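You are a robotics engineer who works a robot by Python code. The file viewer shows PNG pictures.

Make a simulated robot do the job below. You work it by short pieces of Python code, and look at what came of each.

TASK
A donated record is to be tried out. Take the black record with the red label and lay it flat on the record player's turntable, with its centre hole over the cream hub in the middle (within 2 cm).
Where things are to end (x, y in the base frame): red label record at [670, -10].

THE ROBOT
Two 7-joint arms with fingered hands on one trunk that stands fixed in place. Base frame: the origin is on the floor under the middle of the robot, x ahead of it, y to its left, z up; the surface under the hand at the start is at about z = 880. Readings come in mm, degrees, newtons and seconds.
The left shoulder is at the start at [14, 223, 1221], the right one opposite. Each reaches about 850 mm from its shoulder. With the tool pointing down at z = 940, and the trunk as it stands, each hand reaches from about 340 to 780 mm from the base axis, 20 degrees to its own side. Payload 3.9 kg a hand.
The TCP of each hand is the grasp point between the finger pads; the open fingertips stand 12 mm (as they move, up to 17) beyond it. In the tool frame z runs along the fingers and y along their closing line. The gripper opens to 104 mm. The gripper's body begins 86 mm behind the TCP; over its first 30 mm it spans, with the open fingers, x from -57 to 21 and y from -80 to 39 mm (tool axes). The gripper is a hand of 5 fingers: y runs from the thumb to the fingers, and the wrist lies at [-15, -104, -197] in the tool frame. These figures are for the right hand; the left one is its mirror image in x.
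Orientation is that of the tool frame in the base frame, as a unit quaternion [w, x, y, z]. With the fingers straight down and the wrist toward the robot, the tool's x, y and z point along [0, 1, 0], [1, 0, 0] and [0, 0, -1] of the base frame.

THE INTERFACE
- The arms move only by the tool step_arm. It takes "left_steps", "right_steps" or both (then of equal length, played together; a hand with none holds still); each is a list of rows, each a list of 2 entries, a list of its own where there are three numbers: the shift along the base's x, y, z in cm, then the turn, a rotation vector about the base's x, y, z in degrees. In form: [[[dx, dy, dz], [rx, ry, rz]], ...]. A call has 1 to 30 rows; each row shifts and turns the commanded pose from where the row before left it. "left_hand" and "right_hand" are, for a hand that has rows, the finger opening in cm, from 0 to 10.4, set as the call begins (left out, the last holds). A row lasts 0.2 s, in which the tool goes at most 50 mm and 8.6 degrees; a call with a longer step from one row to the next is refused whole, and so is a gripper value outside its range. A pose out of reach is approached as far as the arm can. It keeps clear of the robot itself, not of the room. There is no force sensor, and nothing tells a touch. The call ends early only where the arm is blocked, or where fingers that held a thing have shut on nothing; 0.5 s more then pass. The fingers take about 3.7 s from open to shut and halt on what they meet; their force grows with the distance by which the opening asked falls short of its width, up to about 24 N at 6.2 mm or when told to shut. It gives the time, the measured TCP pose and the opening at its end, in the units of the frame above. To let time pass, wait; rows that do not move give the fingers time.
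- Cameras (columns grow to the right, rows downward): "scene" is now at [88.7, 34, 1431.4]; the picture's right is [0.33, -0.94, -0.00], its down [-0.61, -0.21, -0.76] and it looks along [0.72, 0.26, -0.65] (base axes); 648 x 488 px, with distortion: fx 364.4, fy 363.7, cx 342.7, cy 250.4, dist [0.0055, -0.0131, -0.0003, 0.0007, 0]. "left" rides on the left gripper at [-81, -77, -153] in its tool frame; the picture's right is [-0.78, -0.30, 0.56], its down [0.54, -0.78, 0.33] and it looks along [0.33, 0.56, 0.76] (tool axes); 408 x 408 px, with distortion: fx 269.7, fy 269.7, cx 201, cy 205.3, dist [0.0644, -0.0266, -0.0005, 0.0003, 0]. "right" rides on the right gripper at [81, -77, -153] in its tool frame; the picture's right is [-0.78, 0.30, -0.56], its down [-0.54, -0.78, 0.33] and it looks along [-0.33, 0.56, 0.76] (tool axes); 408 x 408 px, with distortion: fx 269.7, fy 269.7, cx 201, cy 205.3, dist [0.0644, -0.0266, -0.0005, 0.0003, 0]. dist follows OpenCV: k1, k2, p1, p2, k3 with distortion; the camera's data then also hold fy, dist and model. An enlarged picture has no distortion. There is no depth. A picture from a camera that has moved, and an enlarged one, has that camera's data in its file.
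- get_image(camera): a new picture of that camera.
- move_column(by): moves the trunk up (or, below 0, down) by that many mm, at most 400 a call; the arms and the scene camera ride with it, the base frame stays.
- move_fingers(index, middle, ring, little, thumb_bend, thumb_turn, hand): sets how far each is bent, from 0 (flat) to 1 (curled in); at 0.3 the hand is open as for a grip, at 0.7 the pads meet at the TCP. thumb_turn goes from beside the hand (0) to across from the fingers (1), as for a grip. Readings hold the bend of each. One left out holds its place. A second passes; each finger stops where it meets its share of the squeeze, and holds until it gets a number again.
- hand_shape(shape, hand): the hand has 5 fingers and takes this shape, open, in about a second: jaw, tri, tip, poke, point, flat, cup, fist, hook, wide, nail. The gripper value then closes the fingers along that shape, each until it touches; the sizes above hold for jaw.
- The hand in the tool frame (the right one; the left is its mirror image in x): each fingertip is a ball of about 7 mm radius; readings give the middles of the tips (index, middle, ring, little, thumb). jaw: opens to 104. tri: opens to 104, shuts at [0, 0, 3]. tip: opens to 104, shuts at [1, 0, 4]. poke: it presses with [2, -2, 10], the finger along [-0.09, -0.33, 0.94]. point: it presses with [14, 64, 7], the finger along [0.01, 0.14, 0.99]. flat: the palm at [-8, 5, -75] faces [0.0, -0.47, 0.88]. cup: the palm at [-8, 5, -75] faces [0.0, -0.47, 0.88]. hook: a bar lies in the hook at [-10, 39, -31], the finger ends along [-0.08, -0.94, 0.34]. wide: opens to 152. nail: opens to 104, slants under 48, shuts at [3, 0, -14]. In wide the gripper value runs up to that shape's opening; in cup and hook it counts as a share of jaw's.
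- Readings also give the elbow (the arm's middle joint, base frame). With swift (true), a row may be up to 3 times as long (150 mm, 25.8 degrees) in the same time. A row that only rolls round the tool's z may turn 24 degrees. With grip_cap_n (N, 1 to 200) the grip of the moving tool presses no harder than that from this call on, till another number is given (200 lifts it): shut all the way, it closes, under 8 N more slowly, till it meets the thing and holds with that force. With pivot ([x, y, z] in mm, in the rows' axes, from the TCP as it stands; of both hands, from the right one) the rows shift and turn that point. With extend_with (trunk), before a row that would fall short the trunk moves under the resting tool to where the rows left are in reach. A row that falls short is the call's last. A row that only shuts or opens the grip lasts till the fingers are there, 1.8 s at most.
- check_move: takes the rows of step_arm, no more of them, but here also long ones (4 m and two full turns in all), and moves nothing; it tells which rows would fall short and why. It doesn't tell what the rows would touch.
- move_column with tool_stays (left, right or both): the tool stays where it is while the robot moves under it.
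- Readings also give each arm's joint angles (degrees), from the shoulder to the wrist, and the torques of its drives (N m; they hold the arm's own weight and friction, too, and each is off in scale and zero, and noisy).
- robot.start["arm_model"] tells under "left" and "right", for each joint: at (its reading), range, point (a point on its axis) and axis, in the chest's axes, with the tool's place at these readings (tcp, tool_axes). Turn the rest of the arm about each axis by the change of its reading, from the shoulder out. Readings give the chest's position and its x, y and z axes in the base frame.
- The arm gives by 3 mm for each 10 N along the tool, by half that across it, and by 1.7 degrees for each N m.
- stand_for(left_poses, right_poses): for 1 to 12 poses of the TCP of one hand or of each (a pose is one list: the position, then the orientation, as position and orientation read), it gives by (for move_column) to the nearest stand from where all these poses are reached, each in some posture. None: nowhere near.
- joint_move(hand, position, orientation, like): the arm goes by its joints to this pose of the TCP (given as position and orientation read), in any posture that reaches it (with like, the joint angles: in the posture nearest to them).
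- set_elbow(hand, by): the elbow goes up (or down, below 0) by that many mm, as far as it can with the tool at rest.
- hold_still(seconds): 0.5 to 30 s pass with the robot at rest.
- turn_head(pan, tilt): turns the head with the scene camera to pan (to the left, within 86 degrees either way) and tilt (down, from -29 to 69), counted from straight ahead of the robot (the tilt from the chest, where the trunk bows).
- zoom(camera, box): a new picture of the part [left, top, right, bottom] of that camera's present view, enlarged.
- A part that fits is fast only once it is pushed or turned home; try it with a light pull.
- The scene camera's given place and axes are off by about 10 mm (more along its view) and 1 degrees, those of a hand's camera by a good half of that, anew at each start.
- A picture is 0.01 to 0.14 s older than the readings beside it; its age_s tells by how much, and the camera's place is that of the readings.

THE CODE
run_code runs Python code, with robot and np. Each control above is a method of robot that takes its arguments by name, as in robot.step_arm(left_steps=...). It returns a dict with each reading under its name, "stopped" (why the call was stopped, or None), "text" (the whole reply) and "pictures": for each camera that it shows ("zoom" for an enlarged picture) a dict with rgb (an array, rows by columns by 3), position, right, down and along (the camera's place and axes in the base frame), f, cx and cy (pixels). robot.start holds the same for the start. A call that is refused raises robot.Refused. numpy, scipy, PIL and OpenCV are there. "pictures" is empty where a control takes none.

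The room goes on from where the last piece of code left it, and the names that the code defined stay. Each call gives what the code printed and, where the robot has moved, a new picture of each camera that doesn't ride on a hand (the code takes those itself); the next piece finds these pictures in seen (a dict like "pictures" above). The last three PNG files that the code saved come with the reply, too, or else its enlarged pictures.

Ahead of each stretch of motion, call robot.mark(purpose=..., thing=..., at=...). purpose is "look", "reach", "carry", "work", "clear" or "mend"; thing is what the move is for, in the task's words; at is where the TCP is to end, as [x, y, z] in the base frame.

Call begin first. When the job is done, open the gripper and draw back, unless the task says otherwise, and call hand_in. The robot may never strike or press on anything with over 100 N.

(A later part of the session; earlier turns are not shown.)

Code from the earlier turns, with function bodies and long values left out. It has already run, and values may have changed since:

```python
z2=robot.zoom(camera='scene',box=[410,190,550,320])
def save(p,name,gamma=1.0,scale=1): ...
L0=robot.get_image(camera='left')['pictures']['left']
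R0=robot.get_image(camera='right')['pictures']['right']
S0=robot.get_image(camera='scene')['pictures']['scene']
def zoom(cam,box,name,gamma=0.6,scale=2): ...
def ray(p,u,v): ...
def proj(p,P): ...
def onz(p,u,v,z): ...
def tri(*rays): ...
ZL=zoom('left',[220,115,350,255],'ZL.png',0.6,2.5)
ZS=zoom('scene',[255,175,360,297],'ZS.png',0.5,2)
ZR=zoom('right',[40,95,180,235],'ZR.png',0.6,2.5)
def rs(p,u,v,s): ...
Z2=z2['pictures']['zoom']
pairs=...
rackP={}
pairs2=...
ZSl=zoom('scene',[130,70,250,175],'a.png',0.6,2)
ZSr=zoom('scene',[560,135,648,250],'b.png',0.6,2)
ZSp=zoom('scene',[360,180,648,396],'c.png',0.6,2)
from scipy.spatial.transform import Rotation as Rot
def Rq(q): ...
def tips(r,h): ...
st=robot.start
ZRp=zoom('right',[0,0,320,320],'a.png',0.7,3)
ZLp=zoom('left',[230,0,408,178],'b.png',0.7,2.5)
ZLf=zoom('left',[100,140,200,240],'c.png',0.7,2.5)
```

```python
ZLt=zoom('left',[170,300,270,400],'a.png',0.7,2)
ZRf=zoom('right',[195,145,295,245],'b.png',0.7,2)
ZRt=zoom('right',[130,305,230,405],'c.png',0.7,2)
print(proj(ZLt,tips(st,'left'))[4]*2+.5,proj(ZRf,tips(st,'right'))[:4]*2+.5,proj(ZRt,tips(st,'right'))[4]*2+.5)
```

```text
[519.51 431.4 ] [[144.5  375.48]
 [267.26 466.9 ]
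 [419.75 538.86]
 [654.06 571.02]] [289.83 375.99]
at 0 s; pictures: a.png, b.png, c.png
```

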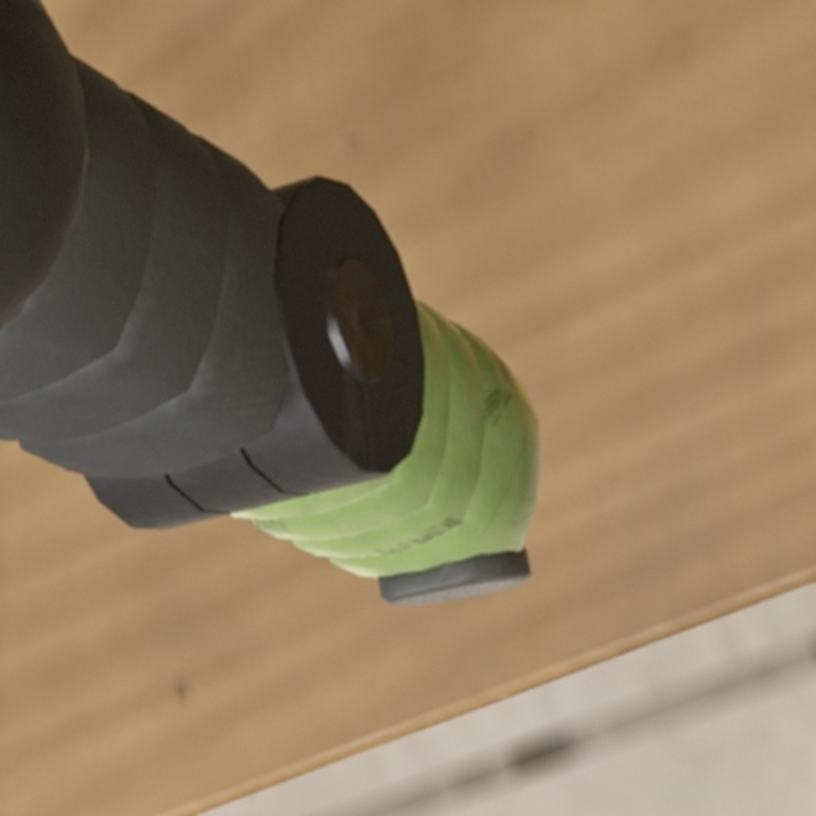

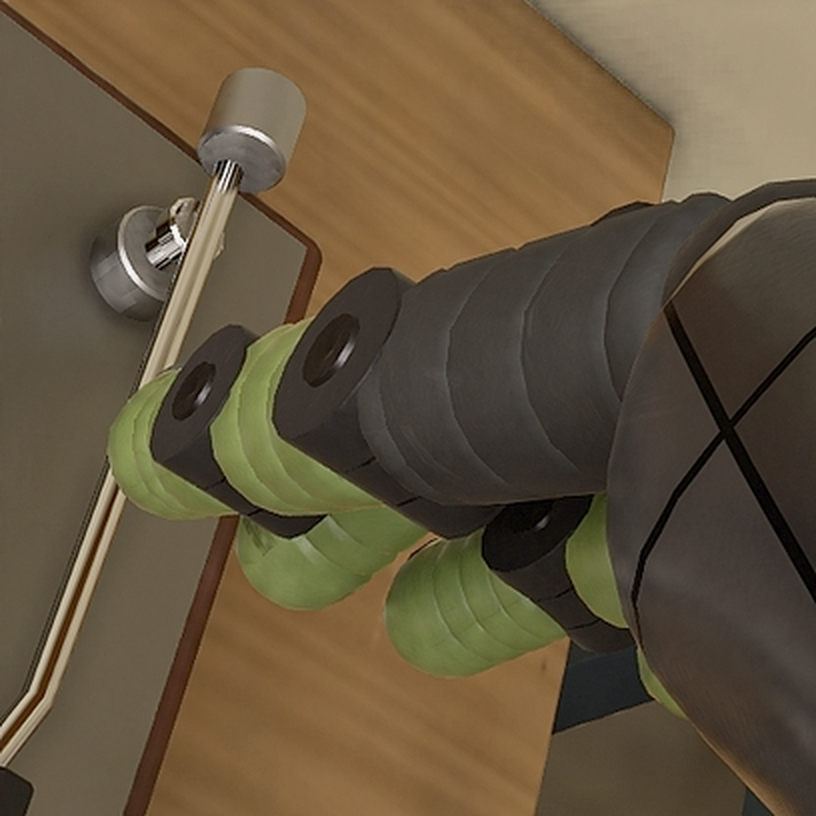

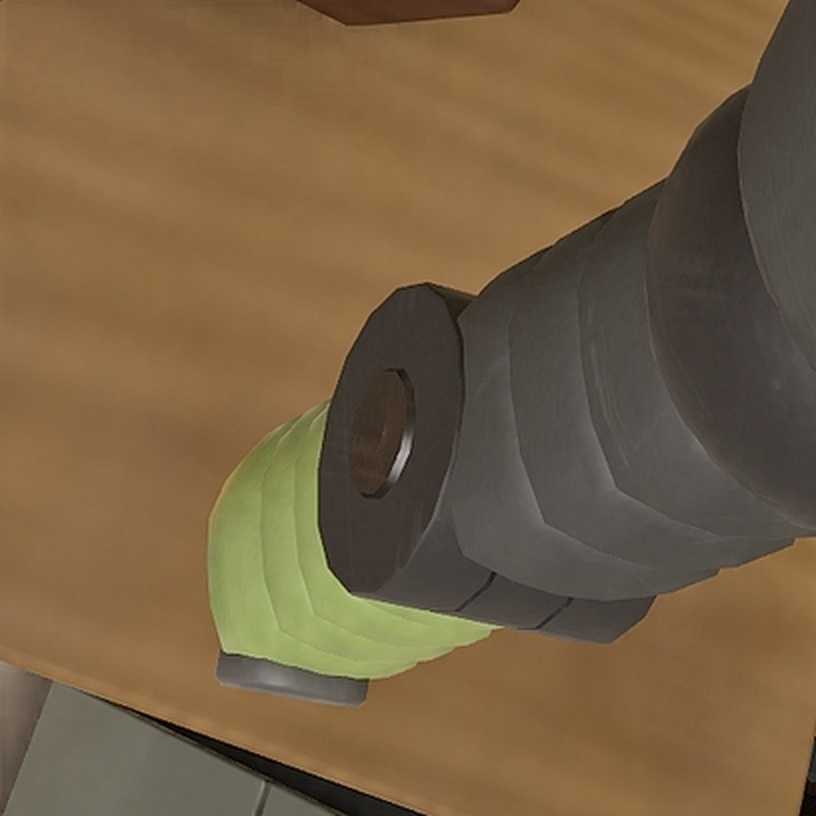

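```python
from scipy.optimize import least_squares
OBS=[] # pic,cam,scale,name,u,v,sigma(px in displayed)
def add(p,cam,s,d,sig=2.0):
    for k,(u,v) in d.items(): OBS.append((p,cam,s,k,u,v,sig))
add(ZL,'left',2.5,{k:a for k,(a,b) in pairs.items()},3)
add(ZS,'scene',2,{k:b for k,(a,b) in pairs.items()},3)
add(ZR,'right',2.5,{k:a for k,(a,b) in pairs2.items()},1.5)
add(Z2,'scene',1,{k:b for k,(a,b) in pairs2.items()},1)
add(ZSp,'scene',2,{'deck fl':(239,85),'deck fr':(1057,227),'deck nr':(1187,749),'lab2 tl':(131,361),'lab2 br':(264,515),'lab br':(630,610),'knot1':(86,64),'grill tl':(410,616),'grill tr':(1003,768),'grill br':(948,845),'grill bl':(387,694),'lamp':(1091,813),'knob1 mark':(212,395),'knob2 mark':(565,483)},1.5)
add(ZRp,'right',3,{'deck fl':(316,220),'deck fr':(886,664),'deck nr':(733,1137),'lab2 br':(51,766),'lab br':(385,950),'knot1':(217,81),'knot2':(234,178),'knot3':(72,58),'knot4':(335,68),'knot5':(36,189),'knot6':(38,341),'grill tl':(184,897),'grill tr':(613,1119),'grill br':(573,1127),'grill bl':(168,923),'lamp':(657,1153),'knob1 mark':(31,625),'knob2 mark':(374,836),'table fr':(1063,608)},1.5)
add(ZLp,'left',2.5,{'deck fl':(519,271),'lab2 tl':(999,698),'knot1':(163,476),'knot2':(305,476),'knot3':(121,621),'knot4':(153,342),'knot5':(296,687),'knot6':(522,727),'knot7':(506,845)},2)
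add(ZS,'scene',2,{'knot1':(1220,151),'knot3':(1043,211),'knot5':(1073,376),'knot6':(1163,553),'knot7':(1037,611)},2.5)
add(ZSr,'scene',2,{'table fr':(1041,638),'deck fr':(575,807)},3)
add(ZSl,'scene',2,{'L0':(952,508),'L1':(862,500),'L2':(769,461),'L3':(638,330),'L4':(388,833)},6)
add(ZSr,'scene',2,{'R0':(478,296),'R1':(626,318),'R4':(706,825)},7)
add(ZLf,'left',2.5,{'L0':(800,500),'L1':(652,620),'L2':(462,700),'L3':(150,755)},9)
add(ZLt,'left',2,{'L4':(410,455)},12)
add(ZRf,'right',2,{'R0':(180,448),'R1':(308,538),'R2':(456,607)},7)
add(ZRt,'right',2,{'R4':(338,555)},12)
KNOWN={}
for i in range(5):
    KNOWN['L%d'%i]=(tips(st,'left')[i],0.8);KNOWN['R%d'%i]=(tips(st,'right')[i],0.8)
GROUPS=[(['knot%d'%i for i in range(1,8)]+['table fr'],0.2),(['knot1','rack bot near left','rack bot near right'],1.0),
 (['deck fl','deck fr','deck nr','lab tl','lab tr','lab bl','lab br','lab2 tl','lab2 tr','lab2 br'],0.4),
 (['rack top near left','rack top near right','rack top far right','seam near right','seam near left','seam far right','slot red near','slot mid near','slot blue near'],0.6),(['mark in','mark out'],0.2)]
CAMS=['scene','left','right']
def corr(p,c):
    R=np.stack([p['right'],p['down'],p['along']],1)
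    U,_,Vt=np.linalg.svd(R);R=U@Vt
    q=dict(p);q['position']=np.array(p['position'])+R@c[:3]
    R2=R@Rot.from_rotvec(np.radians(c[3:6])).as_matrix()
    q['right'],q['down'],q['along']=R2.T
    return q
def fproj(p,P):
    if 'dist' in p: return proj(p,P)[0]
    d=P-p['position'];z=d@p['along']
    return np.array([d@p['right']/z*p['f']+p['cx'],d@p['down']/z*p['f']+p['cy']])
CAL={c:np.zeros(6) for c in CAMS};PT={}
def bundle(verbose=True):
    names=sorted({o[3] for o in OBS})
    x0=[CAL[c] for c in CAMS]
    for n in names:
        if n in KNOWN: x0.append(KNOWN[n][0])
        elif n in PT: x0.append(PT[n])
        else: x0.append(tri(*[rs(corr(o[0],CAL[o[1]]),o[4],o[5],o[2]) for o in OBS if o[3]==n])[0])
    x0=np.concatenate(x0)
    def res(x):
        C={c:x[6*i:6*i+6] for i,c in enumerate(CAMS)};P={n:x[18+3*i:21+3*i] for i,n in enumerate(names)}
        cache={};r=[]
        for p,c,s,n,u,v,sg in OBS:
            if id(p) not in cache: cache[id(p)]=corr(p,C[c])
            r+=list(((fproj(cache[id(p)],P[n])+.5)*s-.5-[u,v])/sg)
        for n in names:
            if n in KNOWN: r+=list((P[n]-KNOWN[n][0])/KNOWN[n][1])
        for g,sg in GROUPS:
            z=np.array([P[n][2] for n in g]);r+=list((z-z.mean())/sg)
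        r+=list(C['scene']/[8,8,14,.8,.8,.8]);r+=list(C['left']/[5,5,8,.5,.5,.5]);r+=list(C['right']/[5,5,8,.5,.5,.5])
        return np.array(r)
    s=least_squares(res,x0,loss='soft_l1',f_scale=2)
    cov=np.linalg.inv(s.jac.T@s.jac);sd=np.sqrt(np.diag(cov))
    for i,c in enumerate(CAMS): CAL[c]=s.x[6*i:6*i+6];print(c,CAL[c],sd[6*i:6*i+6])
    for i,n in enumerate(names):
        PT[n]=s.x[18+3*i:21+3*i]
        if verbose: print(n,PT[n],sd[18+3*i:21+3*i])
    r=res(s.x);print('rms',np.sqrt(np.mean(r**2)))
    for i,o in enumerate(OBS):
        if np.abs(r[2*i:2*i+2]).max()>2: print('big',o[1],o[3],r[2*i:2*i+2])
bundle()
```

```text
scene [-1.16 -0.7  -9.25 -0.48 -0.68  0.3 ] [2.14 1.4  0.86 0.17 0.2  0.1 ]
left [ 6.31  1.5   4.8  -0.01  0.09 -0.7 ] [1.01 0.92 1.38 0.2  0.22 0.18]
right [-3.9  -8.3   5.52 -0.2   0.18  0.2 ] [0.94 0.92 1.12 0.2  0.21 0.15]
L0 [ 498.88  367.12 1239.28] [0.67 0.61 0.62]
L1 [ 499.82  384.04 1237.64] [0.67 0.62 0.62]
L2 [ 500.71  400.9  1241.66] [0.66 0.63 0.62]
L3 [ 497.5   416.09 1261.03] [0.66 0.65 0.61]
L4 [ 382.21  373.35 1239.96] [0.62 0.66 0.66]
R0 [ 512.19  -91.47 1239.03] [0.68 0.59 0.65]
R1 [ 512.96 -108.76 1238.19] [0.68 0.6  0.65]
R2 [ 513.13 -125.33 1242.88] [0.69 0.68 0.7 ]
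R4 [ 394.33  -97.94 1240.55] [0.7  0.64 0.68]
deck fl [822.73 131.06 967.26] [3.42 1.23 1.87]
deck fr [ 822.26 -250.04  967.28] [3.44 2.54 1.87]
deck nr [ 521.72 -248.38  967.25] [1.66 1.72 1.86]
grill bl [511.43   1.1  898.45] [2.06 0.87 2.8 ]
grill br [ 511.46 -200.35  898.34] [2.14 1.73 2.87]
grill tl [510.05   0.68 948.72] [1.85 0.78 2.43]
grill tr [ 509.64 -198.7   948.7 ] [1.92 1.59 2.47]
hub [670.08  -8.72 987.48] [2.48 0.96 2.33]
knob1 mark [555.25  90.2  994.64] [2.02 0.78 2.29]
knob2 mark [550.03 -42.51 995.84] [1.99 0.91 2.33]
knot1 [954.23 246.95 878.86] [4.95 1.76 2.64]
knot2 [899.96 203.68 878.86] [4.52 1.61 2.64]
knot3 [897.38 294.72 878.86] [4.53 1.78 2.64]
knot4 [1031.67  215.96  878.86] [5.81 1.97 2.64]
knot5 [808.58 254.51 878.87] [3.79 1.48 2.64]
knot6 [732.2  202.32 878.86] [3.21 1.21 2.64]
knot7 [694.57 229.9  878.87] [3.02 1.21 2.64]
lab bl [522.61  -6.35 967.21] [1.6  0.73 1.85]
lab br [522.46 -72.35 967.29] [1.62 0.96 1.86]
lab tl [588.25  -6.3  967.18] [1.87 0.82 1.86]
lab tr [588.05 -72.59 967.31] [1.84 1.02 1.86]
lab2 br [524.5   61.26 967.38] [1.69 0.72 1.86]
lab2 tl [594.93 131.44 967.2 ] [2.03 0.85 1.85]
lab2 tr [593.9   60.88 967.26] [1.94 0.73 1.86]
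lamp [ 507.5  -228.73  939.92] [1.95 1.75 2.52]
mark in [671.56 -59.74 980.5 ] [2.33 1.14 2.14]
mark out [672.61 -81.81 980.53] [2.33 1.24 2.14]
rack bot near left [538.63 367.13 878.63] [2.29 1.55 2.68]
rack bot near right [539.03 275.84 878.71] [2.23 1.22 2.65]
rack top far right [726.14 276.27 927.57] [3.03 1.31 2.11]
rack top near left [537.34 366.23 927.47] [2.02 1.38 2.09]
rack top near right [538.46 275.85 927.53] [1.98 1.11 2.08]
seam far right [707.87 276.47 927.51] [2.9  1.28 2.11]
seam near left [556.91 366.45 927.57] [2.11 1.4  2.09]
seam near right [556.82 275.79 927.51] [2.05 1.1  2.08]
slot blue near [557.07 346.2  927.3 ] [2.12 1.37 2.1 ]
slot mid near [556.77 320.62 927.47] [2.07 1.23 2.09]
slot red near [556.52 296.22 927.62] [2.06 1.16 2.09]
table fr [1103.09 -451.51  878.86] [6.43 5.12 2.64]
rms 0.3890071409858952
at 0 s; pictures: none, as the robot has not moved
```

```python
def C(p,cam): return corr(p,CAL[cam])
def onplane(p,u,v,s,P0,n):
    o,d=rs(p,u,v,s); return o+d*((np.array(P0)-o)@n)/(d@n)
def circ(P):
    A=np.c_[2*P,np.ones(len(P))];b=(P**2).sum(1);c=np.linalg.lstsq(A,b,rcond=None)[0];r=np.sqrt(c[2]+c[0]**2+c[1]**2)
    return c[:2],r,np.std(np.linalg.norm(P-c[:2],axis=1))
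cS=C(ZS,'scene');cL=C(ZL,'left');cR=C(ZR,'right');c2=C(Z2,'scene')
print(cL['position'])
for uv in [(331,78),(420,218),(520,365),(610,505),(700,650)]:
    o,d=rs(cL,*uv,2.5);print([ (o+d*t).round(1) for t in (400,450,500)])
rim=[(790,106),(820,125),(843,190),(851,270),(846,360),(838,408),(625,745),(602,700),(590,620),(596,520),(612,420),(640,315),(675,220),(715,155),(755,116)]
hole=[(745,367),(758,390),(756,440),(738,490),(718,506),(704,480),(708,435),(725,385)]
for nm,pts in(('rim',rim),('hole',hole)):
    P=np.array([onplane(cS,u,v,2,[0,295,0],np.array([0,1,0])) for u,v in pts]);print(nm,circ(P[:,[0,2]]))
pl=[(445,161),(560,182),(680,248),(760,328),(815,425),(830,520),(805,610),(730,690),(620,728),(500,720),(385,672),(295,592),(232,512),(193,400),(212,290),(280,208),(340,175)]
P=np.array([onplane(cR,u,v,2.5,[0,0,980.3],np.array([0,0,1])) for u,v in pl]);print('platter',circ(P[:,:2]))
ZH=zoom('scene',[450,228,492,260],'a.png',0.6,1.5)
ZE=zoom('scene',[420,210,528,291],'b.png',0.4,2)
ZHr=zoom('right',[85,125,145,185],'c.png',0.6,2)
```

```text
[ 365.94  289.1  1387.54]
[array([ 637.4,  292.9, 1093.8]), array([ 671.3,  293.4, 1057. ]), array([ 705.2,  293.8, 1020.3])]
[array([ 613.4,  293.6, 1073.3]), array([ 644.3,  294.2, 1034. ]), array([675.2, 294.8, 994.7])]
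[array([ 585.8,  293.4, 1053.4]), array([ 613.2,  293.9, 1011.6]), array([640.7, 294.5, 969.8])]
[array([ 558.6,  293.9, 1037.1]), array([582.7, 294.5, 993.2]), array([606.8, 295.1, 949.4])]
[array([ 530.1,  294.9, 1022.8]), array([550.7, 295.6, 977.3]), array([571.2, 296.4, 931.7])]
rim (array([633.9, 970.8]), np.float64(86.25620631187483), np.float64(1.5385689648542322))
hole (array([633.61, 971.43]), np.float64(18.57750515476445), np.float64(0.2098053848609292))
platter (array([671.96,  -9.16]), np.float64(74.48192276148943), np.float64(0.5822533811787046))
at 0 s; pictures: a.png, b.png, c.png
```

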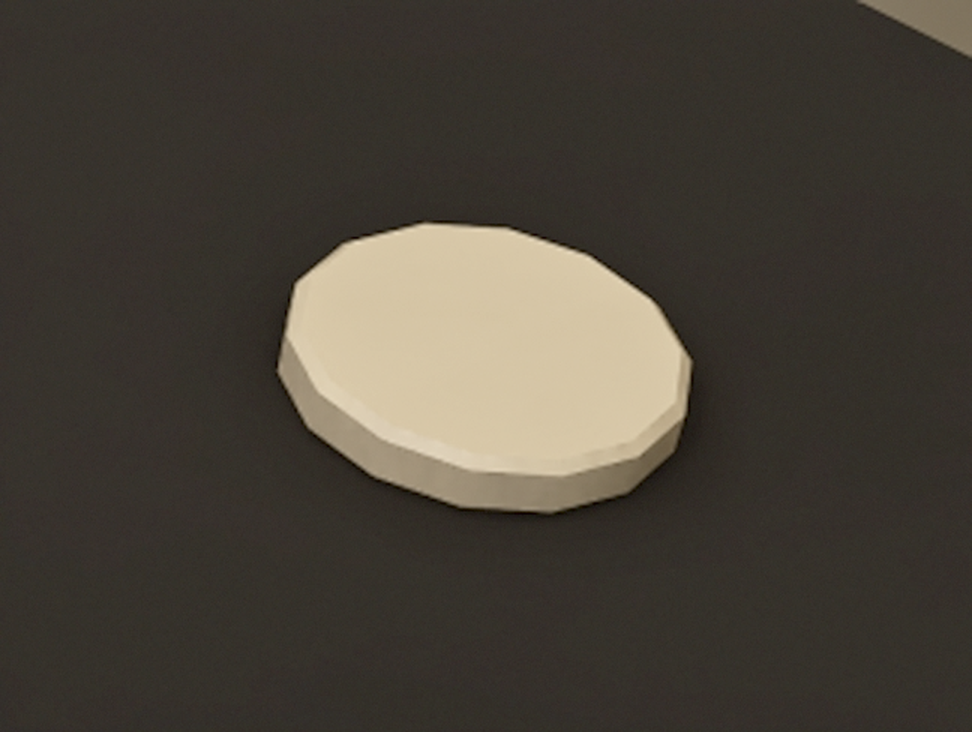

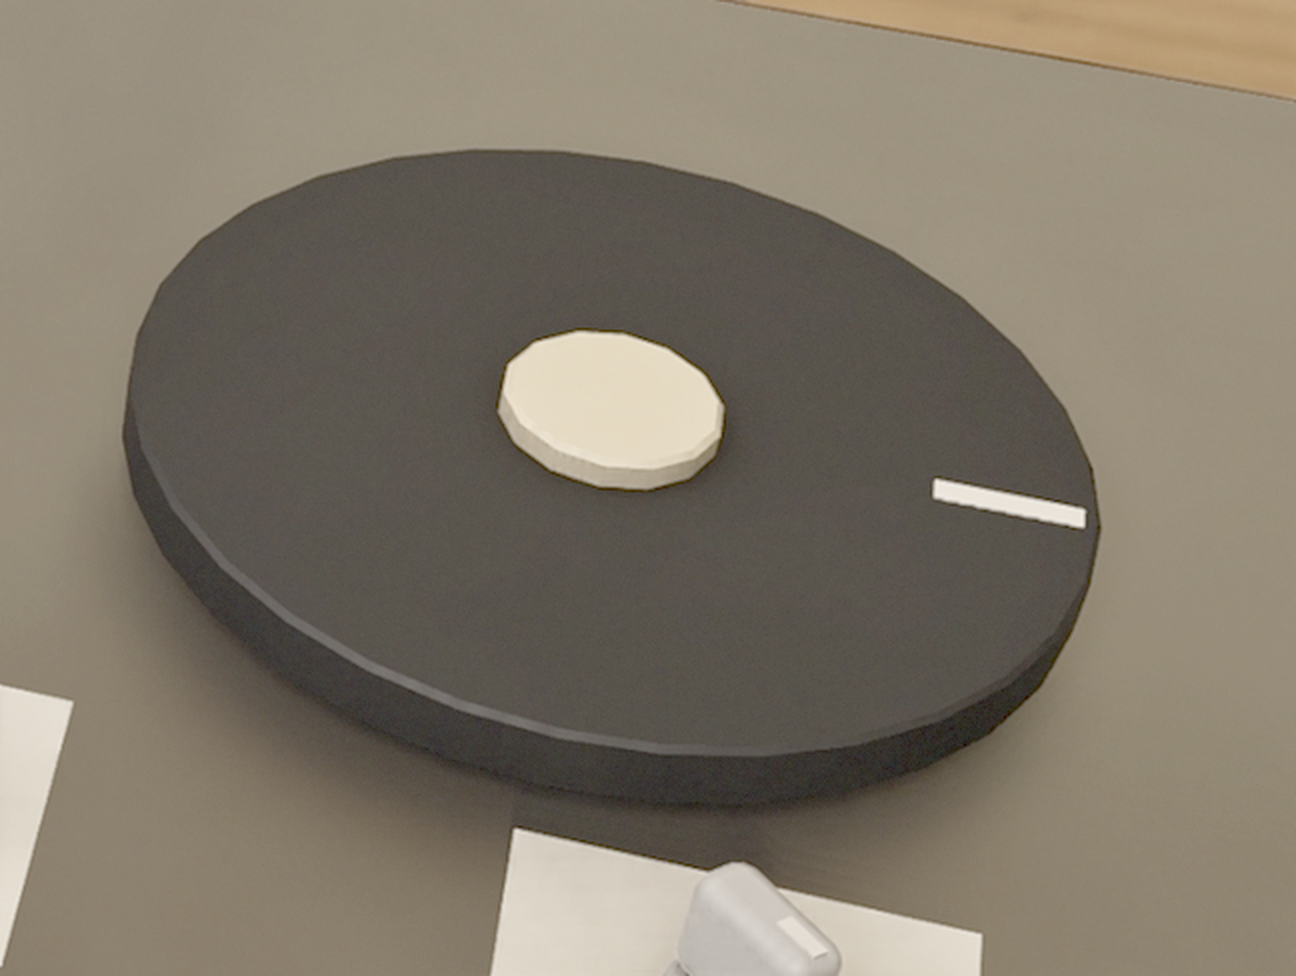

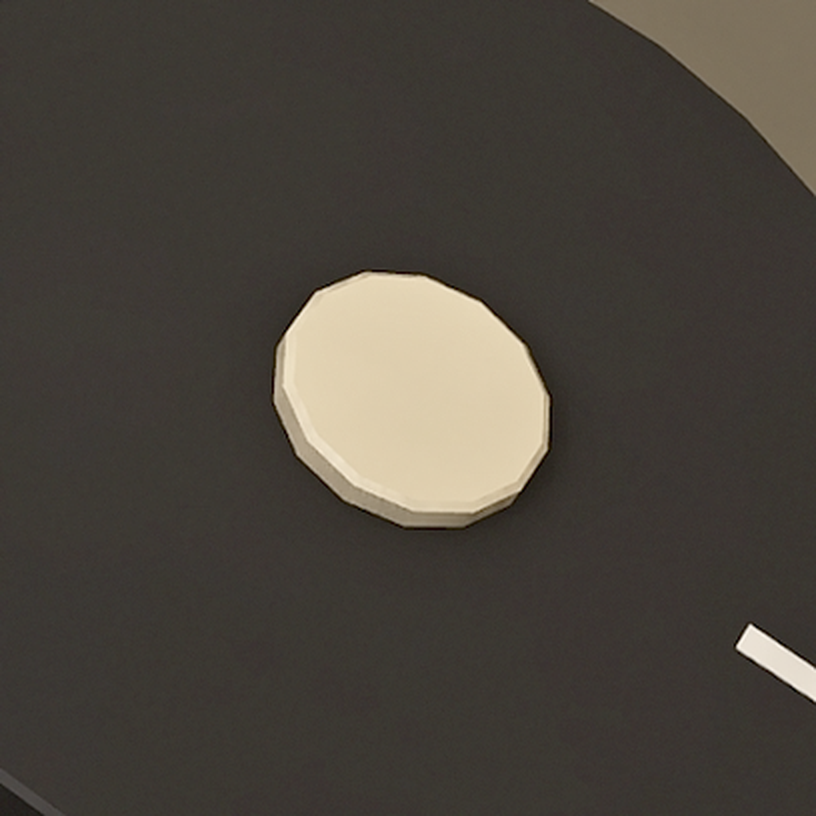

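```python
def totool(r,h,P): return (np.array(P)-r[h+'_position'])@Rq(r[h+'_orientation'])
for nm,a,pb,b,s in [('PIP',(895,283),ZLf,(603,352),2.5),('DIP',(955,428),ZLf,(781,421),2.5),('thumb IP',(430,677),ZLt,(360,318),2),('ring DIP',(778,345),ZLf,(355,580),2.5)]:
    P,e=tri(rs(C(ZSl,'scene'),*a,2),rs(C(pb,'left'),*b,s));print('L',nm,totool(st,'left',P),np.round(e,1))
for nm,a,pb,b,s in [('PIP',(538,37),ZRf,(330,350),2),('DIP',(465,193),ZRf,(193,391),2),('thumb IP',(677,603),ZRt,(381,432),2)]:
    P,e=tri(rs(C(ZSr,'scene'),*a,2),rs(C(pb,'right'),*b,s));print('R',nm,totool(st,'right',P),np.round(e,1))
print('thumb MCP', totool(st,'left',onplane(C(ZSl,'scene'),362,365,2,[0,373,0],np.array([0,1,0]))))
cH=C(ZH,'scene');cHr=C(ZHr,'right')
top=[(428,223),(508,228),(588,255),(653,300),(691,361),(686,413),(638,456),(560,476),(470,470),(385,440),(318,392),(286,335),(296,283),(345,243)]
bot=[(278,371),(308,428),(375,476),(462,507),(551,513),(628,493),(675,451)]
topr=[(367,271),(424,276),(481,301),(526,346),(550,399),(548,452),(521,493),(471,514),(411,512),(352,486),(305,441),(282,386),(286,333),(317,292)]
for z in(985,986,987):
    print(z,circ(np.array([onplane(cH,u,v,1.5,[0,0,z],np.array([0,0,1])) for u,v in top])[:,:2]),circ(np.array([onplane(cHr,u,v,2,[0,0,z],np.array([0,0,1])) for u,v in topr])[:,:2]))
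for z in(980,981,982):
    print(z,circ(np.array([onplane(cH,u,v,1.5,[0,0,z],np.array([0,0,1])) for u,v in bot])[:,:2]))
pl2=[(478,150),(560,152),(645,162),(735,184),(820,214),(890,250),(960,296),(1020,350),(1065,408),(1092,468),(1100,527),(1088,584),(1060,635),(1003,685),(935,722),(850,745),(760,755),(660,752),(560,735),(460,707),(365,665),(285,618),(222,565),(172,505),(140,445),(130,390),(138,335),(160,288),(200,242),(255,205),(320,177),(395,158)]
for z in(980,981,982):
    print(z,circ(np.array([onplane(C(ZE,'scene'),u,v,2,[0,0,z],np.array([0,0,1])) for u,v in pl2])[:,:2]),circ(np.array([onplane(cR,u,v,2.5,[0,0,z],np.array([0,0,1])) for u,v in pl])[:,:2]))
```

```text
L PIP [-16.57  43.28 -36.17] [0.3 0.3]
L DIP [-14.45  52.03 -12.39] [0.1 0.1]
L thumb IP [-10.17 -53.41 -18.53] [0.2 0.2]
L ring DIP [ 20.49  59.4  -18.35] [0.4 0.4]
R PIP [ 17.26  42.12 -36.72] [0.2 0.2]
R DIP [ 15.1   51.21 -12.67] [0.1 0.1]
R thumb IP [ 10.62 -54.49 -18.75] [0.4 0.4]
thumb MCP [  0.21 -37.84 -50.69]
985 (array([673.2 ,  -9.35]), np.float64(17.26910554668544), np.float64(0.12837261218501841)) (array([672.01,  -9.48]), np.float64(17.30349873923822), np.float64(0.08249855738546887))
986 (array([671.89,  -9.26]), np.float64(17.230977527285454), np.float64(0.12808918155609872)) (array([671.31,  -9.48]), np.float64(17.26111668178035), np.float64(0.0822964908177346))
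987 (array([670.59,  -9.17]), np.float64(17.192849507882375), np.float64(0.1278057509271274)) (array([670.62,  -9.49]), np.float64(17.218734624319065), np.float64(0.08209442424991918))
980 (array([674.07,  -9.49]), np.float64(17.171324076439195), np.float64(0.04635093660652651))
981 (array([672.78,  -9.4 ]), np.float64(17.133825902575442), np.float64(0.04624971695279065))
982 (array([671.49,  -9.31]), np.float64(17.096327728717235), np.float64(0.04614849729898868))
980 (array([671.98,  -9.3 ]), np.float64(75.15485753964003), np.float64(0.2641793778559027)) (array([672.17,  -9.16]), np.float64(74.53602923888376), np.float64(0.5826763519913808))
981 (array([670.69,  -9.2 ]), np.float64(74.99073682884398), np.float64(0.26360247160272815)) (array([671.48,  -9.16]), np.float64(74.35567431423975), np.float64(0.5812664492822311))
982 (array([669.4 ,  -9.11]), np.float64(74.82661611805432), np.float64(0.26302556534956295)) (array([670.79,  -9.17]), np.float64(74.17531938959065), np.float64(0.5798565465730301))
at 0 s; pictures: none, as the robot has not moved
```

```python
def frame(z,y):
    z=np.array(z,float);z/=np.linalg.norm(z);y=np.array(y,float);y-=z*(y@z);y/=np.linalg.norm(y)
    return np.stack([np.cross(y,z),y,z],1)
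def Rx(a): return Rot.from_euler('x',a,degrees=True).as_matrix()
def quat(R): q=Rot.from_matrix(R).as_quat();return [q[3],q[0],q[1],q[2]]
def rows_from(poses,p0,R0):
    rows=[]
    for p,R in poses:
        rows.append([[float(v) for v in (np.array(p)-p0)/10],[float(v) for v in Rot.from_matrix(R@R0.T).as_rotvec(degrees=True)]]);p0,R0=np.array(p),R
    return rows
def slerp(R0,R1,s): return Rot.from_rotvec(Rot.from_matrix(R1@R0.T).as_rotvec()*s).as_matrix()@R0
def prof(n,k=3):
    w=np.array([min(1,(i+1)/(k+1),(n-i)/(k+1)) for i in range(n)]);return np.cumsum(w)/w.sum()
def line(p0,R0,p1,R1,n,k=3): return [(np.array(p0)+(np.array(p1)-p0)*s,slerp(R0,R1,s)) for s in prof(n,k)]
cmdP=np.array(st['left_position']);cmdR=Rq(st['left_orientation'])
# lean of the records: rim rays meet the cylinder of radius 87.5
RC=np.array([633.5,295,971.3])
def rimy(p,u,v,s):
    o,d=rs(p,u,v,s);oo=(o-RC)[[0,2]];dd=d[[0,2]]
    t=min(np.roots([dd@dd,2*oo@dd,oo@oo-87.5**2]).real);return o+d*t
print('red',[rimy(cL,u,v,2.5) for u,v in [(420,218),(520,365),(610,505),(690,640)]])
print('mid',[rimy(cL,u,v,2.5) for u,v in [(320,285),(400,415),(480,540),(570,675)]])
print('blue',[rimy(cL,u,v,2.5) for u,v in [(190,385),(260,503),(330,603),(430,730)]])
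print('table edge',onplane(C(S0,'scene'),600,733,2,[0,0,879],np.array([0,0,1])))
phi=np.radians(35);zt=np.array([np.sin(phi),0,-np.cos(phi)])
Rp=frame(zt,[0,-1,0])
G=np.array([633.5,293.8,971.3])-80*zt
def placeR(psi,tau):
    a=np.array([np.cos(np.radians(psi)),np.sin(np.radians(psi)),0]);t=np.radians(tau)
    return frame(-a*np.cos(t)+[0,0,-np.sin(t)],[0,0,1]),a
Rpl,a=placeR(162,33);HUB=np.array([670.6,-9.3,981.5])
Rt=Rp@Rx(10);print(Rt)
W=[(G-45*zt,Rt),(G,Rt),(G+[0,0,90],Rp),(HUB+80*a+[0,0,90],placeR(162,15)[0]),(HUB+80*a+[0,0,3],Rpl),(HUB+130*a+[0,0,30],Rpl)]
print(robot.check_move(left_steps=rows_from(W,cmdP,cmdR))['text'])
```

```text
red [array([ 625.09,  293.84, 1058.4 ]), array([ 589.86,  293.47, 1047.14]), array([ 564.92,  294.08, 1025.64]), array([548. , 296. , 989.9])]
mid [array([ 625.45,  317.16, 1058.43]), array([ 593.94,  317.54, 1049.35]), array([ 570.16,  318.16, 1031.67]), array([550.48, 319.29, 998.93])]
blue [array([ 623.32,  350.21, 1058.21]), array([ 594.46,  350.27, 1049.61]), array([ 573.95,  349.67, 1035.41]), array([ 552.8 ,  348.88, 1005.12])]
table edge [377.14 227.11 879.  ]
[[ 0.82  0.1   0.56]
 [ 0.   -0.98  0.17]
 [ 0.57 -0.14 -0.81]]
left hand would fall short: row 4, 5, 6 (row 4: joint 1, 5 at its end (1 is at the shoulder); short by 196.0 mm and 61.0 degrees; another posture of the arm reaches the last pose; with extend_with the robot looks for a place from which the rows are in reach)
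left fingertips at the last pose, as now bent (base frame): [[578.0, 12.0, 1060.0], [584.0, 28.0, 1061.0], [587.0, 45.0, 1064.0], [575.0, 65.0, 1072.0], [518.0, 38.0, 963.0]]
at 0 s; pictures: scene
```

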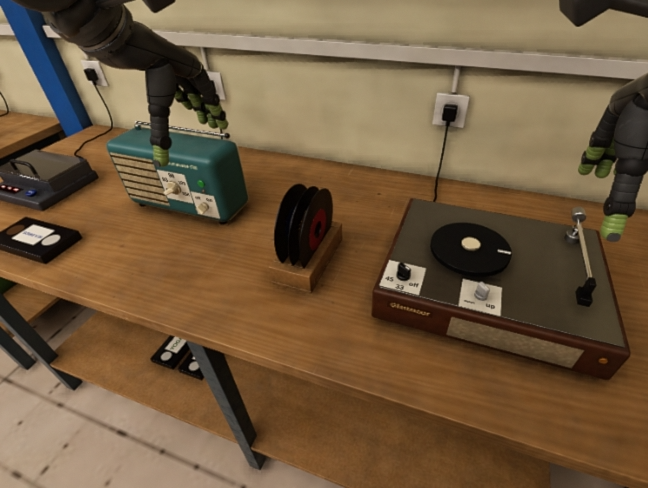

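```python
AM=st['arm_model']['left'];CP=np.array(st['chest position']);CA=np.array(st['chest axes']).T
AX=np.array(AM['axis']);AX/=np.linalg.norm(AX,axis=1)[:,None];PTS=np.array(AM['point']);RNG=np.array(AM['range'])
def fk(q):
    R=np.eye(3);t=np.zeros(3);pts=[]
    for i in range(7):
        pts.append(R@PTS[i]+t)
        Ri=Rot.from_rotvec(AX[i]*np.radians(q[i]-AM['at'][i])).as_matrix()
        t=R@(PTS[i]-Ri@PTS[i])+t;R=R@Ri
    return CP+CA@(R@AM['tcp']+t),CA@R@np.array(AM['tool_axes']).T,CP+np.array(pts)@CA.T
print(fk(st['left_joint angles']))
def ik(p,R,q0,w=0.01):
    def f(q):
        pp,RR,_=fk(q);return np.r_[pp-p,3*Rot.from_matrix(RR@R.T).as_rotvec(degrees=True),w*(q-q0)]
    s=least_squares(f,np.clip(q0,RNG[:,0]+3,RNG[:,1]-3),bounds=(RNG[:,0]+2,RNG[:,1]-2),max_nfev=60)
    return s.x,np.linalg.norm(s.fun[:6])
rng=np.random.default_rng(0)
for k in (1,4):
    print('pose',k);out=[]
    for i in range(25):
        q,e=ik(*W[k],rng.uniform(RNG[:,0],RNG[:,1]))
        if e<1: out.append((q,fk(q)[2][3]))
    for q,el in sorted(out,key=lambda t:(t[0][5]>0,t[1][2])): print(q.round(0),el.round(0))
```

```text
(array([ 441.09,  371.25, 1242.26]), array([[-0.,  1.,  0.],
       [ 1.,  0., -0.],
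       [-0.,  0., -1.]]), array([[  14.01,  153.8 , 1219.3 ],
       [  14.01,  223.3 , 1219.32],
       [  23.1 ,  308.9 , 1266.84],
       [  62.86,  503.54, 1383.05],
       [ 154.62,  476.72, 1408.37],
       [ 336.48,  386.04, 1439.5 ],
       [ 369.68,  386.12, 1395.55]]))
pose 1
[ 48.  33. -13.  87.  61. -89. -81.] [ 231.  399. 1047.]
[ 52.  42. -25.  87.  70. -80. -77.] [ 221.  434. 1076.]
[ 63.  52. -48.  87.  83. -66. -73.] [ 209.  472. 1133.]
[-64. 127.  52.  87. 125. -33. -84.] [ 208.  476. 1297.]
[ 108.  -21.  116.   87.  -66.  -84. -167.] [ 314.  123. 1306.]
[ 115.  -17.  127.   87.  -73.  -77. -170.] [ 308.  142. 1340.]
[ 115.  -17.  127.   87.  -74.  -77. -170.] [ 308.  143. 1341.]
[  47.   22.    1.   87. -131.   99.   93.] [ 247.  346. 1024.]
[  49.   35.  -16.   87. -116.   86.  101.] [ 228.  409. 1054.]
[ 73. -21.  64.  87. 154. 110.  38.] [ 314.  123. 1133.]
[ 94.  58. -95.  87. -76.  46. 105.] [ 204.  491. 1229.]
[ 100.   58. -104.   87.  -72.   43.  104.] [ 204.  489. 1247.]
[-64. 127.  52.  87. -55.  33.  96.] [ 208.  476. 1297.]
[114. -18. 125.  87. 108.  78.  11.] [ 310.  138. 1333.]
[ 125.   47. -145.   87.  -34.   27.   83.] [ 215.  455. 1338.]
[ 125.   47. -145.   87.  -34.   27.   83.] [ 215.  455. 1338.]
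pose 4
[ 14. -12. -11.  97.  16. -19. -24.] [104. 151. 912.]
[ 35.  22. -55.  97. -43. -36.  80.] [199. 333. 971.]
[ 43.  26. -65.  97. -44. -42.  90.] [ 222.  352. 1000.]
[ 51.  29. -76.  97. -43. -47.  98.] [ 244.  364. 1032.]
[ 59.  30. -87.  97. -42. -52. 105.] [ 264.  369. 1064.]
[  69.   29. -101.   97.  -39.  -59.  114.] [ 287.  366. 1106.]
[  78.   27. -113.   97.  -36.  -64.  122.] [ 306.  354. 1145.]
[  13.  -13.  -10.   97. -162.   20.  153.] [102. 145. 913.]
[  12.  -21.   -2.   97. -149.   23.  131.] [ 95. 105. 924.]
[  12.  -21.   -2.   97. -149.   23.  131.] [ 95. 105. 924.]
[  33.   21.  -52.   97.  137.   34. -104.] [191. 326. 963.]
[ 50.  28. -75.  97. 136.  46. -83.] [ 241.  363. 1028.]
[ 65.  30. -95.  97. 140.  56. -69.] [ 278.  368. 1089.]
at 0 s; pictures: none, as the robot has not moved
```

```python
q0=np.array(st['left_joint angles'])
PRE=G-130*zt
for like in ([50,42,-25,105,70,-85,-77],[55,55,-40,105,80,-75,-70]):
    q1,e=ik(PRE,Rt,np.array(like,float));print(q1.round(0),e)
    for s in np.linspace(0,1,7):
        p,R,pts=fk(q0+(q1-q0)*s);print(p.round(0),R[:,2],pts[3].round(0),pts[5].round(0))
q=q1;pp,RR=PRE,Rt
for k,(p,R) in enumerate(W):
    for P_,R_ in line(pp,RR,p,R,12 if k==3 else 2,0):
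        q,e=ik(P_,R_,q,0.02);print(k,q.round(0),round(e,1),fk(q)[2][3].round(0))
    pp,RR=p,R
print('radio',tri(rs(C(ZLf,'left'),432,957,2.5),rs(C(S0,'scene'),402,367,2)),onplane(C(S0,'scene'),450,446,2,[0,0,885],np.array([0,0,1])))
```

```text
[ 57.  47. -18. 102.  77. -94. -63.] 0.0006846992389992703
[ 441.  371. 1242.] [ 0. -0. -1.] [  63.  504. 1383.] [ 336.  386. 1440.]
[ 416.  440. 1224.] [ 0.03  0.06 -1.  ] [  32.  534. 1325.] [ 308.  453. 1420.]
[ 404.  473. 1188.] [ 0.05  0.1  -0.99] [  26.  549. 1258.] [ 296.  494. 1383.]
[ 413.  471. 1149.] [ 0.11  0.14 -0.98] [  46.  549. 1194.] [ 306.  506. 1343.]
[ 440.  436. 1123.] [ 0.21  0.17 -0.96] [  90.  533. 1143.] [ 335.  486. 1314.]
[ 478.  375. 1120.] [ 0.37  0.19 -0.91] [ 149.  503. 1113.] [ 373.  437. 1307.]
[ 513.  294. 1143.] [ 0.56  0.17 -0.81] [ 214.  459. 1110.] [ 403.  362. 1326.]
[ 65.  57. -34. 102.  86. -82. -62.] 0.0006661540793306883
[ 441.  371. 1242.] [ 0. -0. -1.] [  63.  504. 1383.] [ 336.  386. 1440.]
[ 417.  438. 1225.] [ 0.03  0.05 -1.  ] [  29.  531. 1333.] [ 309.  452. 1420.]
[ 407.  470. 1190.] [ 0.06  0.09 -0.99] [  20.  547. 1275.] [ 298.  492. 1384.]
[ 416.  466. 1153.] [ 0.11  0.12 -0.99] [  37.  551. 1219.] [ 308.  503. 1346.]
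[ 443.  431. 1128.] [ 0.22  0.16 -0.96] [  76.  543. 1175.] [ 336.  483. 1318.]
[ 479.  371. 1124.] [ 0.37  0.18 -0.91] [ 130.  523. 1152.] [ 373.  435. 1310.]
[ 513.  294. 1143.] [ 0.56  0.17 -0.81] [ 191.  492. 1153.] [ 403.  362. 1326.]
0 [ 62.  55. -36.  98.  83. -78. -65.] 0.0 [ 196.  485. 1139.]
0 [ 60.  52. -38.  93.  81. -75. -69.] 0.0 [ 203.  475. 1126.]
1 [ 59.  51. -39.  90.  80. -73. -72.] 0.0 [ 207.  469. 1119.]
1 [ 59.  49. -40.  87.  79. -71. -74.] 0.0 [ 212.  462. 1112.]
2 [ 63.  48. -37.  84.  85. -75. -77.] 0.0 [ 221.  461. 1127.]
2 [ 67.  47. -35.  80.  91. -80. -80.] 0.0 [ 232.  456. 1143.]
3 [ 62.  47. -32.  84.  91. -73. -74.] 0.0 [ 224.  458. 1126.]
3 [ 57.  47. -30.  89.  90. -66. -69.] 0.0 [ 215.  457. 1108.]
3 [ 52.  46. -28.  93.  89. -58. -64.] 0.0 [ 207.  454. 1089.]
3 [ 48.  45. -27.  97.  85. -50. -58.] 0.0 [ 200.  448. 1070.]
3 [ 43.  43. -26. 100.  79. -43. -52.] 0.0 [ 194.  438. 1049.]
3 [ 38.  39. -24. 103.  71. -36. -45.] 0.0 [ 188.  421. 1024.]
3 [ 34.  32. -22. 105.  62. -32. -38.] 0.0 [182. 392. 993.]
3 [ 29.  24. -19. 106.  52. -29. -35.] 0.0 [173. 352. 962.]
3 [ 25.  15. -16. 105.  45. -25. -34.] 0.0 [160. 304. 937.]
3 [ 21.   6. -15. 104.  40. -20. -34.] 0.0 [146. 255. 920.]
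3 [ 18.  -1. -15. 102.  36. -12. -36.] 0.0 [131. 211. 913.]
3 [ 16.  -8. -15.  98.  35.  -4. -37.] 0.0 [120. 174. 913.]
4 [ 14. -12. -11.  98.  30. -13. -37.] 0.0 [106. 150. 913.]
4 [ 13. -16.  -7.  97.  24. -21. -37.] 0.0 [ 99. 128. 917.]
5 [  9. -17.  -7. 104.  23. -25. -36.] 0.0 [ 80. 123. 914.]
5 [  6. -18.  -7. 111.  21. -29. -36.] 0.0 [ 62. 119. 912.]
radio (array([ 663.28,  598.95, 1010.16]), [0.07296391621775451, 0.07296391621780497]) [685.81 582.15 885.  ]
at 0 s; pictures: none, as the robot has not moved
```

```python
robot.mark(purpose='reach',thing='black record with the red label',at=[float(v) for v in G.round(0)])
r=robot.hand_shape(shape='tri',hand='left');print(r['left_fingertips'],r['left_bend'])
r=robot.joint_move(hand='left',position=[float(v) for v in PRE],orientation=[float(v) for v in quat(Rt)],like=[65,57,-34,102,86,-82,-62])
print(r['text'])
cmdP,cmdR=PRE.copy(),Rt.copy()
r1=r
L1=robot.get_image(camera='left')['pictures']['left'];save(L1,'a.png',0.7,2)
```

```text
[[-8.0, 58.7, 2.6], [8.3, 58.0, 4.4], [24.7, -9.0, -51.0], [35.9, -9.3, -56.1], [0.4, -58.6, 2.2]] [0.31, 0.3, 0.92, 0.92, 0.3, 0.97]
time: 4.7
left_position: [513.6, 294.3, 1142.7]
left_orientation: [-0.083, 0.951, 0.026, 0.298]
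left_opening: 102.3
left_shape: tri
left_bend: [0.31, 0.3, 0.95, 0.96, 0.3, 0.97]
left_fingertips: [[-8.0, 58.7, 2.6], [8.3, 58.0, 4.4], [25.7, -7.3, -54.4], [35.7, -8.5, -62.4], [-0.1, -59.9, 2.0]]
left_joint angles: [65.6, 57.1, -34.7, 102.4, 85.9, -82.5, -61.4]
left_joint torques: [10.98, 4.81, 7.49, 1.48, 0.02, 0.84, 0.01]
left_elbow: [187.9, 490.4, 1155.1]
right_position: [455.7, -98.9, 1244.3]
right_orientation: [0.0, 0.707, 0.707, -0.002]
right_opening: 103.6
right_shape: jaw
right_bend: [0.3, 0.3, 0.3, 0.3, 0.3, 0.97]
right_fingertips: [[6.3, 57.9, 3.4], [-10.8, 58.6, 4.5], [-27.8, 58.7, -0.4], [-42.6, 57.1, -19.1], [0.4, -59.1, 1.9]]
right_joint angles: [114.7, 33.8, -77.8, 104.8, -99.3, 97.4, -110.8]
right_joint torques: [13.39, -2.55, 6.1, -2.53, -0.77, -0.6, -0.04]
right_elbow: [270.1, -388.2, 1337.2]
trunk travel left (down, up): [-335.0, 56.0]
chest position: [-24.3, 1.2, 1220.1]
chest axes: [[0.9999, 0.0, -0.0145], [0.0, 1.0, -0.0009], [0.0145, 0.0009, 0.9999]]
head pan, tilt: [19.6, 39.6]
at 5 s; pictures: scene, a.png
```

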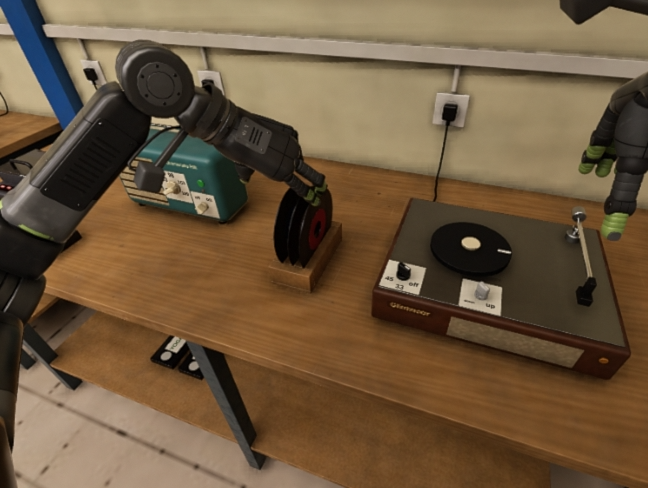

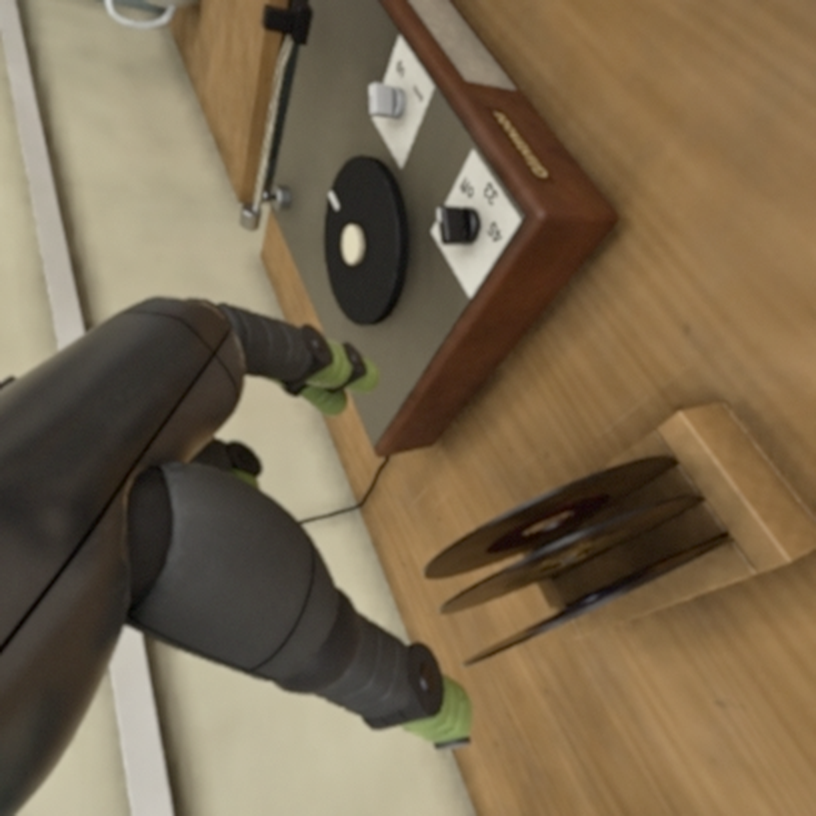

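```python
A1=zoom('left',[205,170,408,373],'a.png',0.6,3)
B1=zoom('left',[110,0,345,235],'b.png',0.6,3)
def pr(p,cam,P,s): return (proj(C(p,cam),P)+.5)*s-.5
for n in PT:
    if n[0] in 'LR': continue
    print(n,pr(A1,'left',PT[n],3)[0].round(0),pr(B1,'left',PT[n],3)[0].round(0))
```

```text
deck fl [-106.  333.] [ 399. 1161.]
deck fr [-412. -410.] [135. 521.]
deck nr [ -231. -1230.] [ 291. -186.]
grill bl [ 340. -741.] [783. 236.]
grill br [   34. -1129.] [520. -98.]
grill tl [ 186. -781.] [651. 202.]
grill tr [ -106. -1181.] [ 399. -143.]
hub [-166. -294.] [347. 621.]
knob1 mark [ 104. -383.] [579. 544.]
knob2 mark [-103. -753.] [401. 225.]
knot1 [ 84. 701.] [ 562. 1478.]
knot2 [ 96. 551.] [ 573. 1349.]
knot3 [199. 775.] [ 662. 1542.]
knot4 [-15. 690.] [ 478. 1469.]
knot5 [270. 583.] [ 723. 1377.]
knot6 [315. 339.] [ 762. 1166.]
knot7 [426. 358.] [ 857. 1182.]
lab bl [  90. -758.] [568. 221.]
lab br [ -13. -908.] [479.  92.]
lab tl [  -9. -520.] [483. 426.]
lab tr [ -96. -669.] [408. 298.]
lab2 br [ 206. -575.] [668. 379.]
lab2 tl [ 197. -127.] [660. 765.]
lab2 tr [  82. -333.] [560. 587.]
lamp [ -114. -1229.] [ 392. -184.]
mark in [-202. -402.] [316. 528.]
mark out [-226. -445.] [296. 491.]
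rack bot near left [1271.  598.] [1585. 1389.]
rack bot near right [960. 190.] [1317. 1038.]
rack top far right [317. 588.] [ 763. 1381.]
rack top near left [1141.  664.] [1473. 1446.]
rack top near right [821. 221.] [1197. 1065.]
seam far right [352. 563.] [ 794. 1359.]
seam near left [1043.  702.] [1388. 1479.]
seam near right [752. 271.] [1138. 1107.]
slot blue near [972. 597.] [1327. 1388.]
slot mid near [888. 471.] [1255. 1280.]
slot red near [813. 358.] [1190. 1183.]
table fr [-444. -252.] [108. 657.]
at 5 s; pictures: a.png, b.png
```

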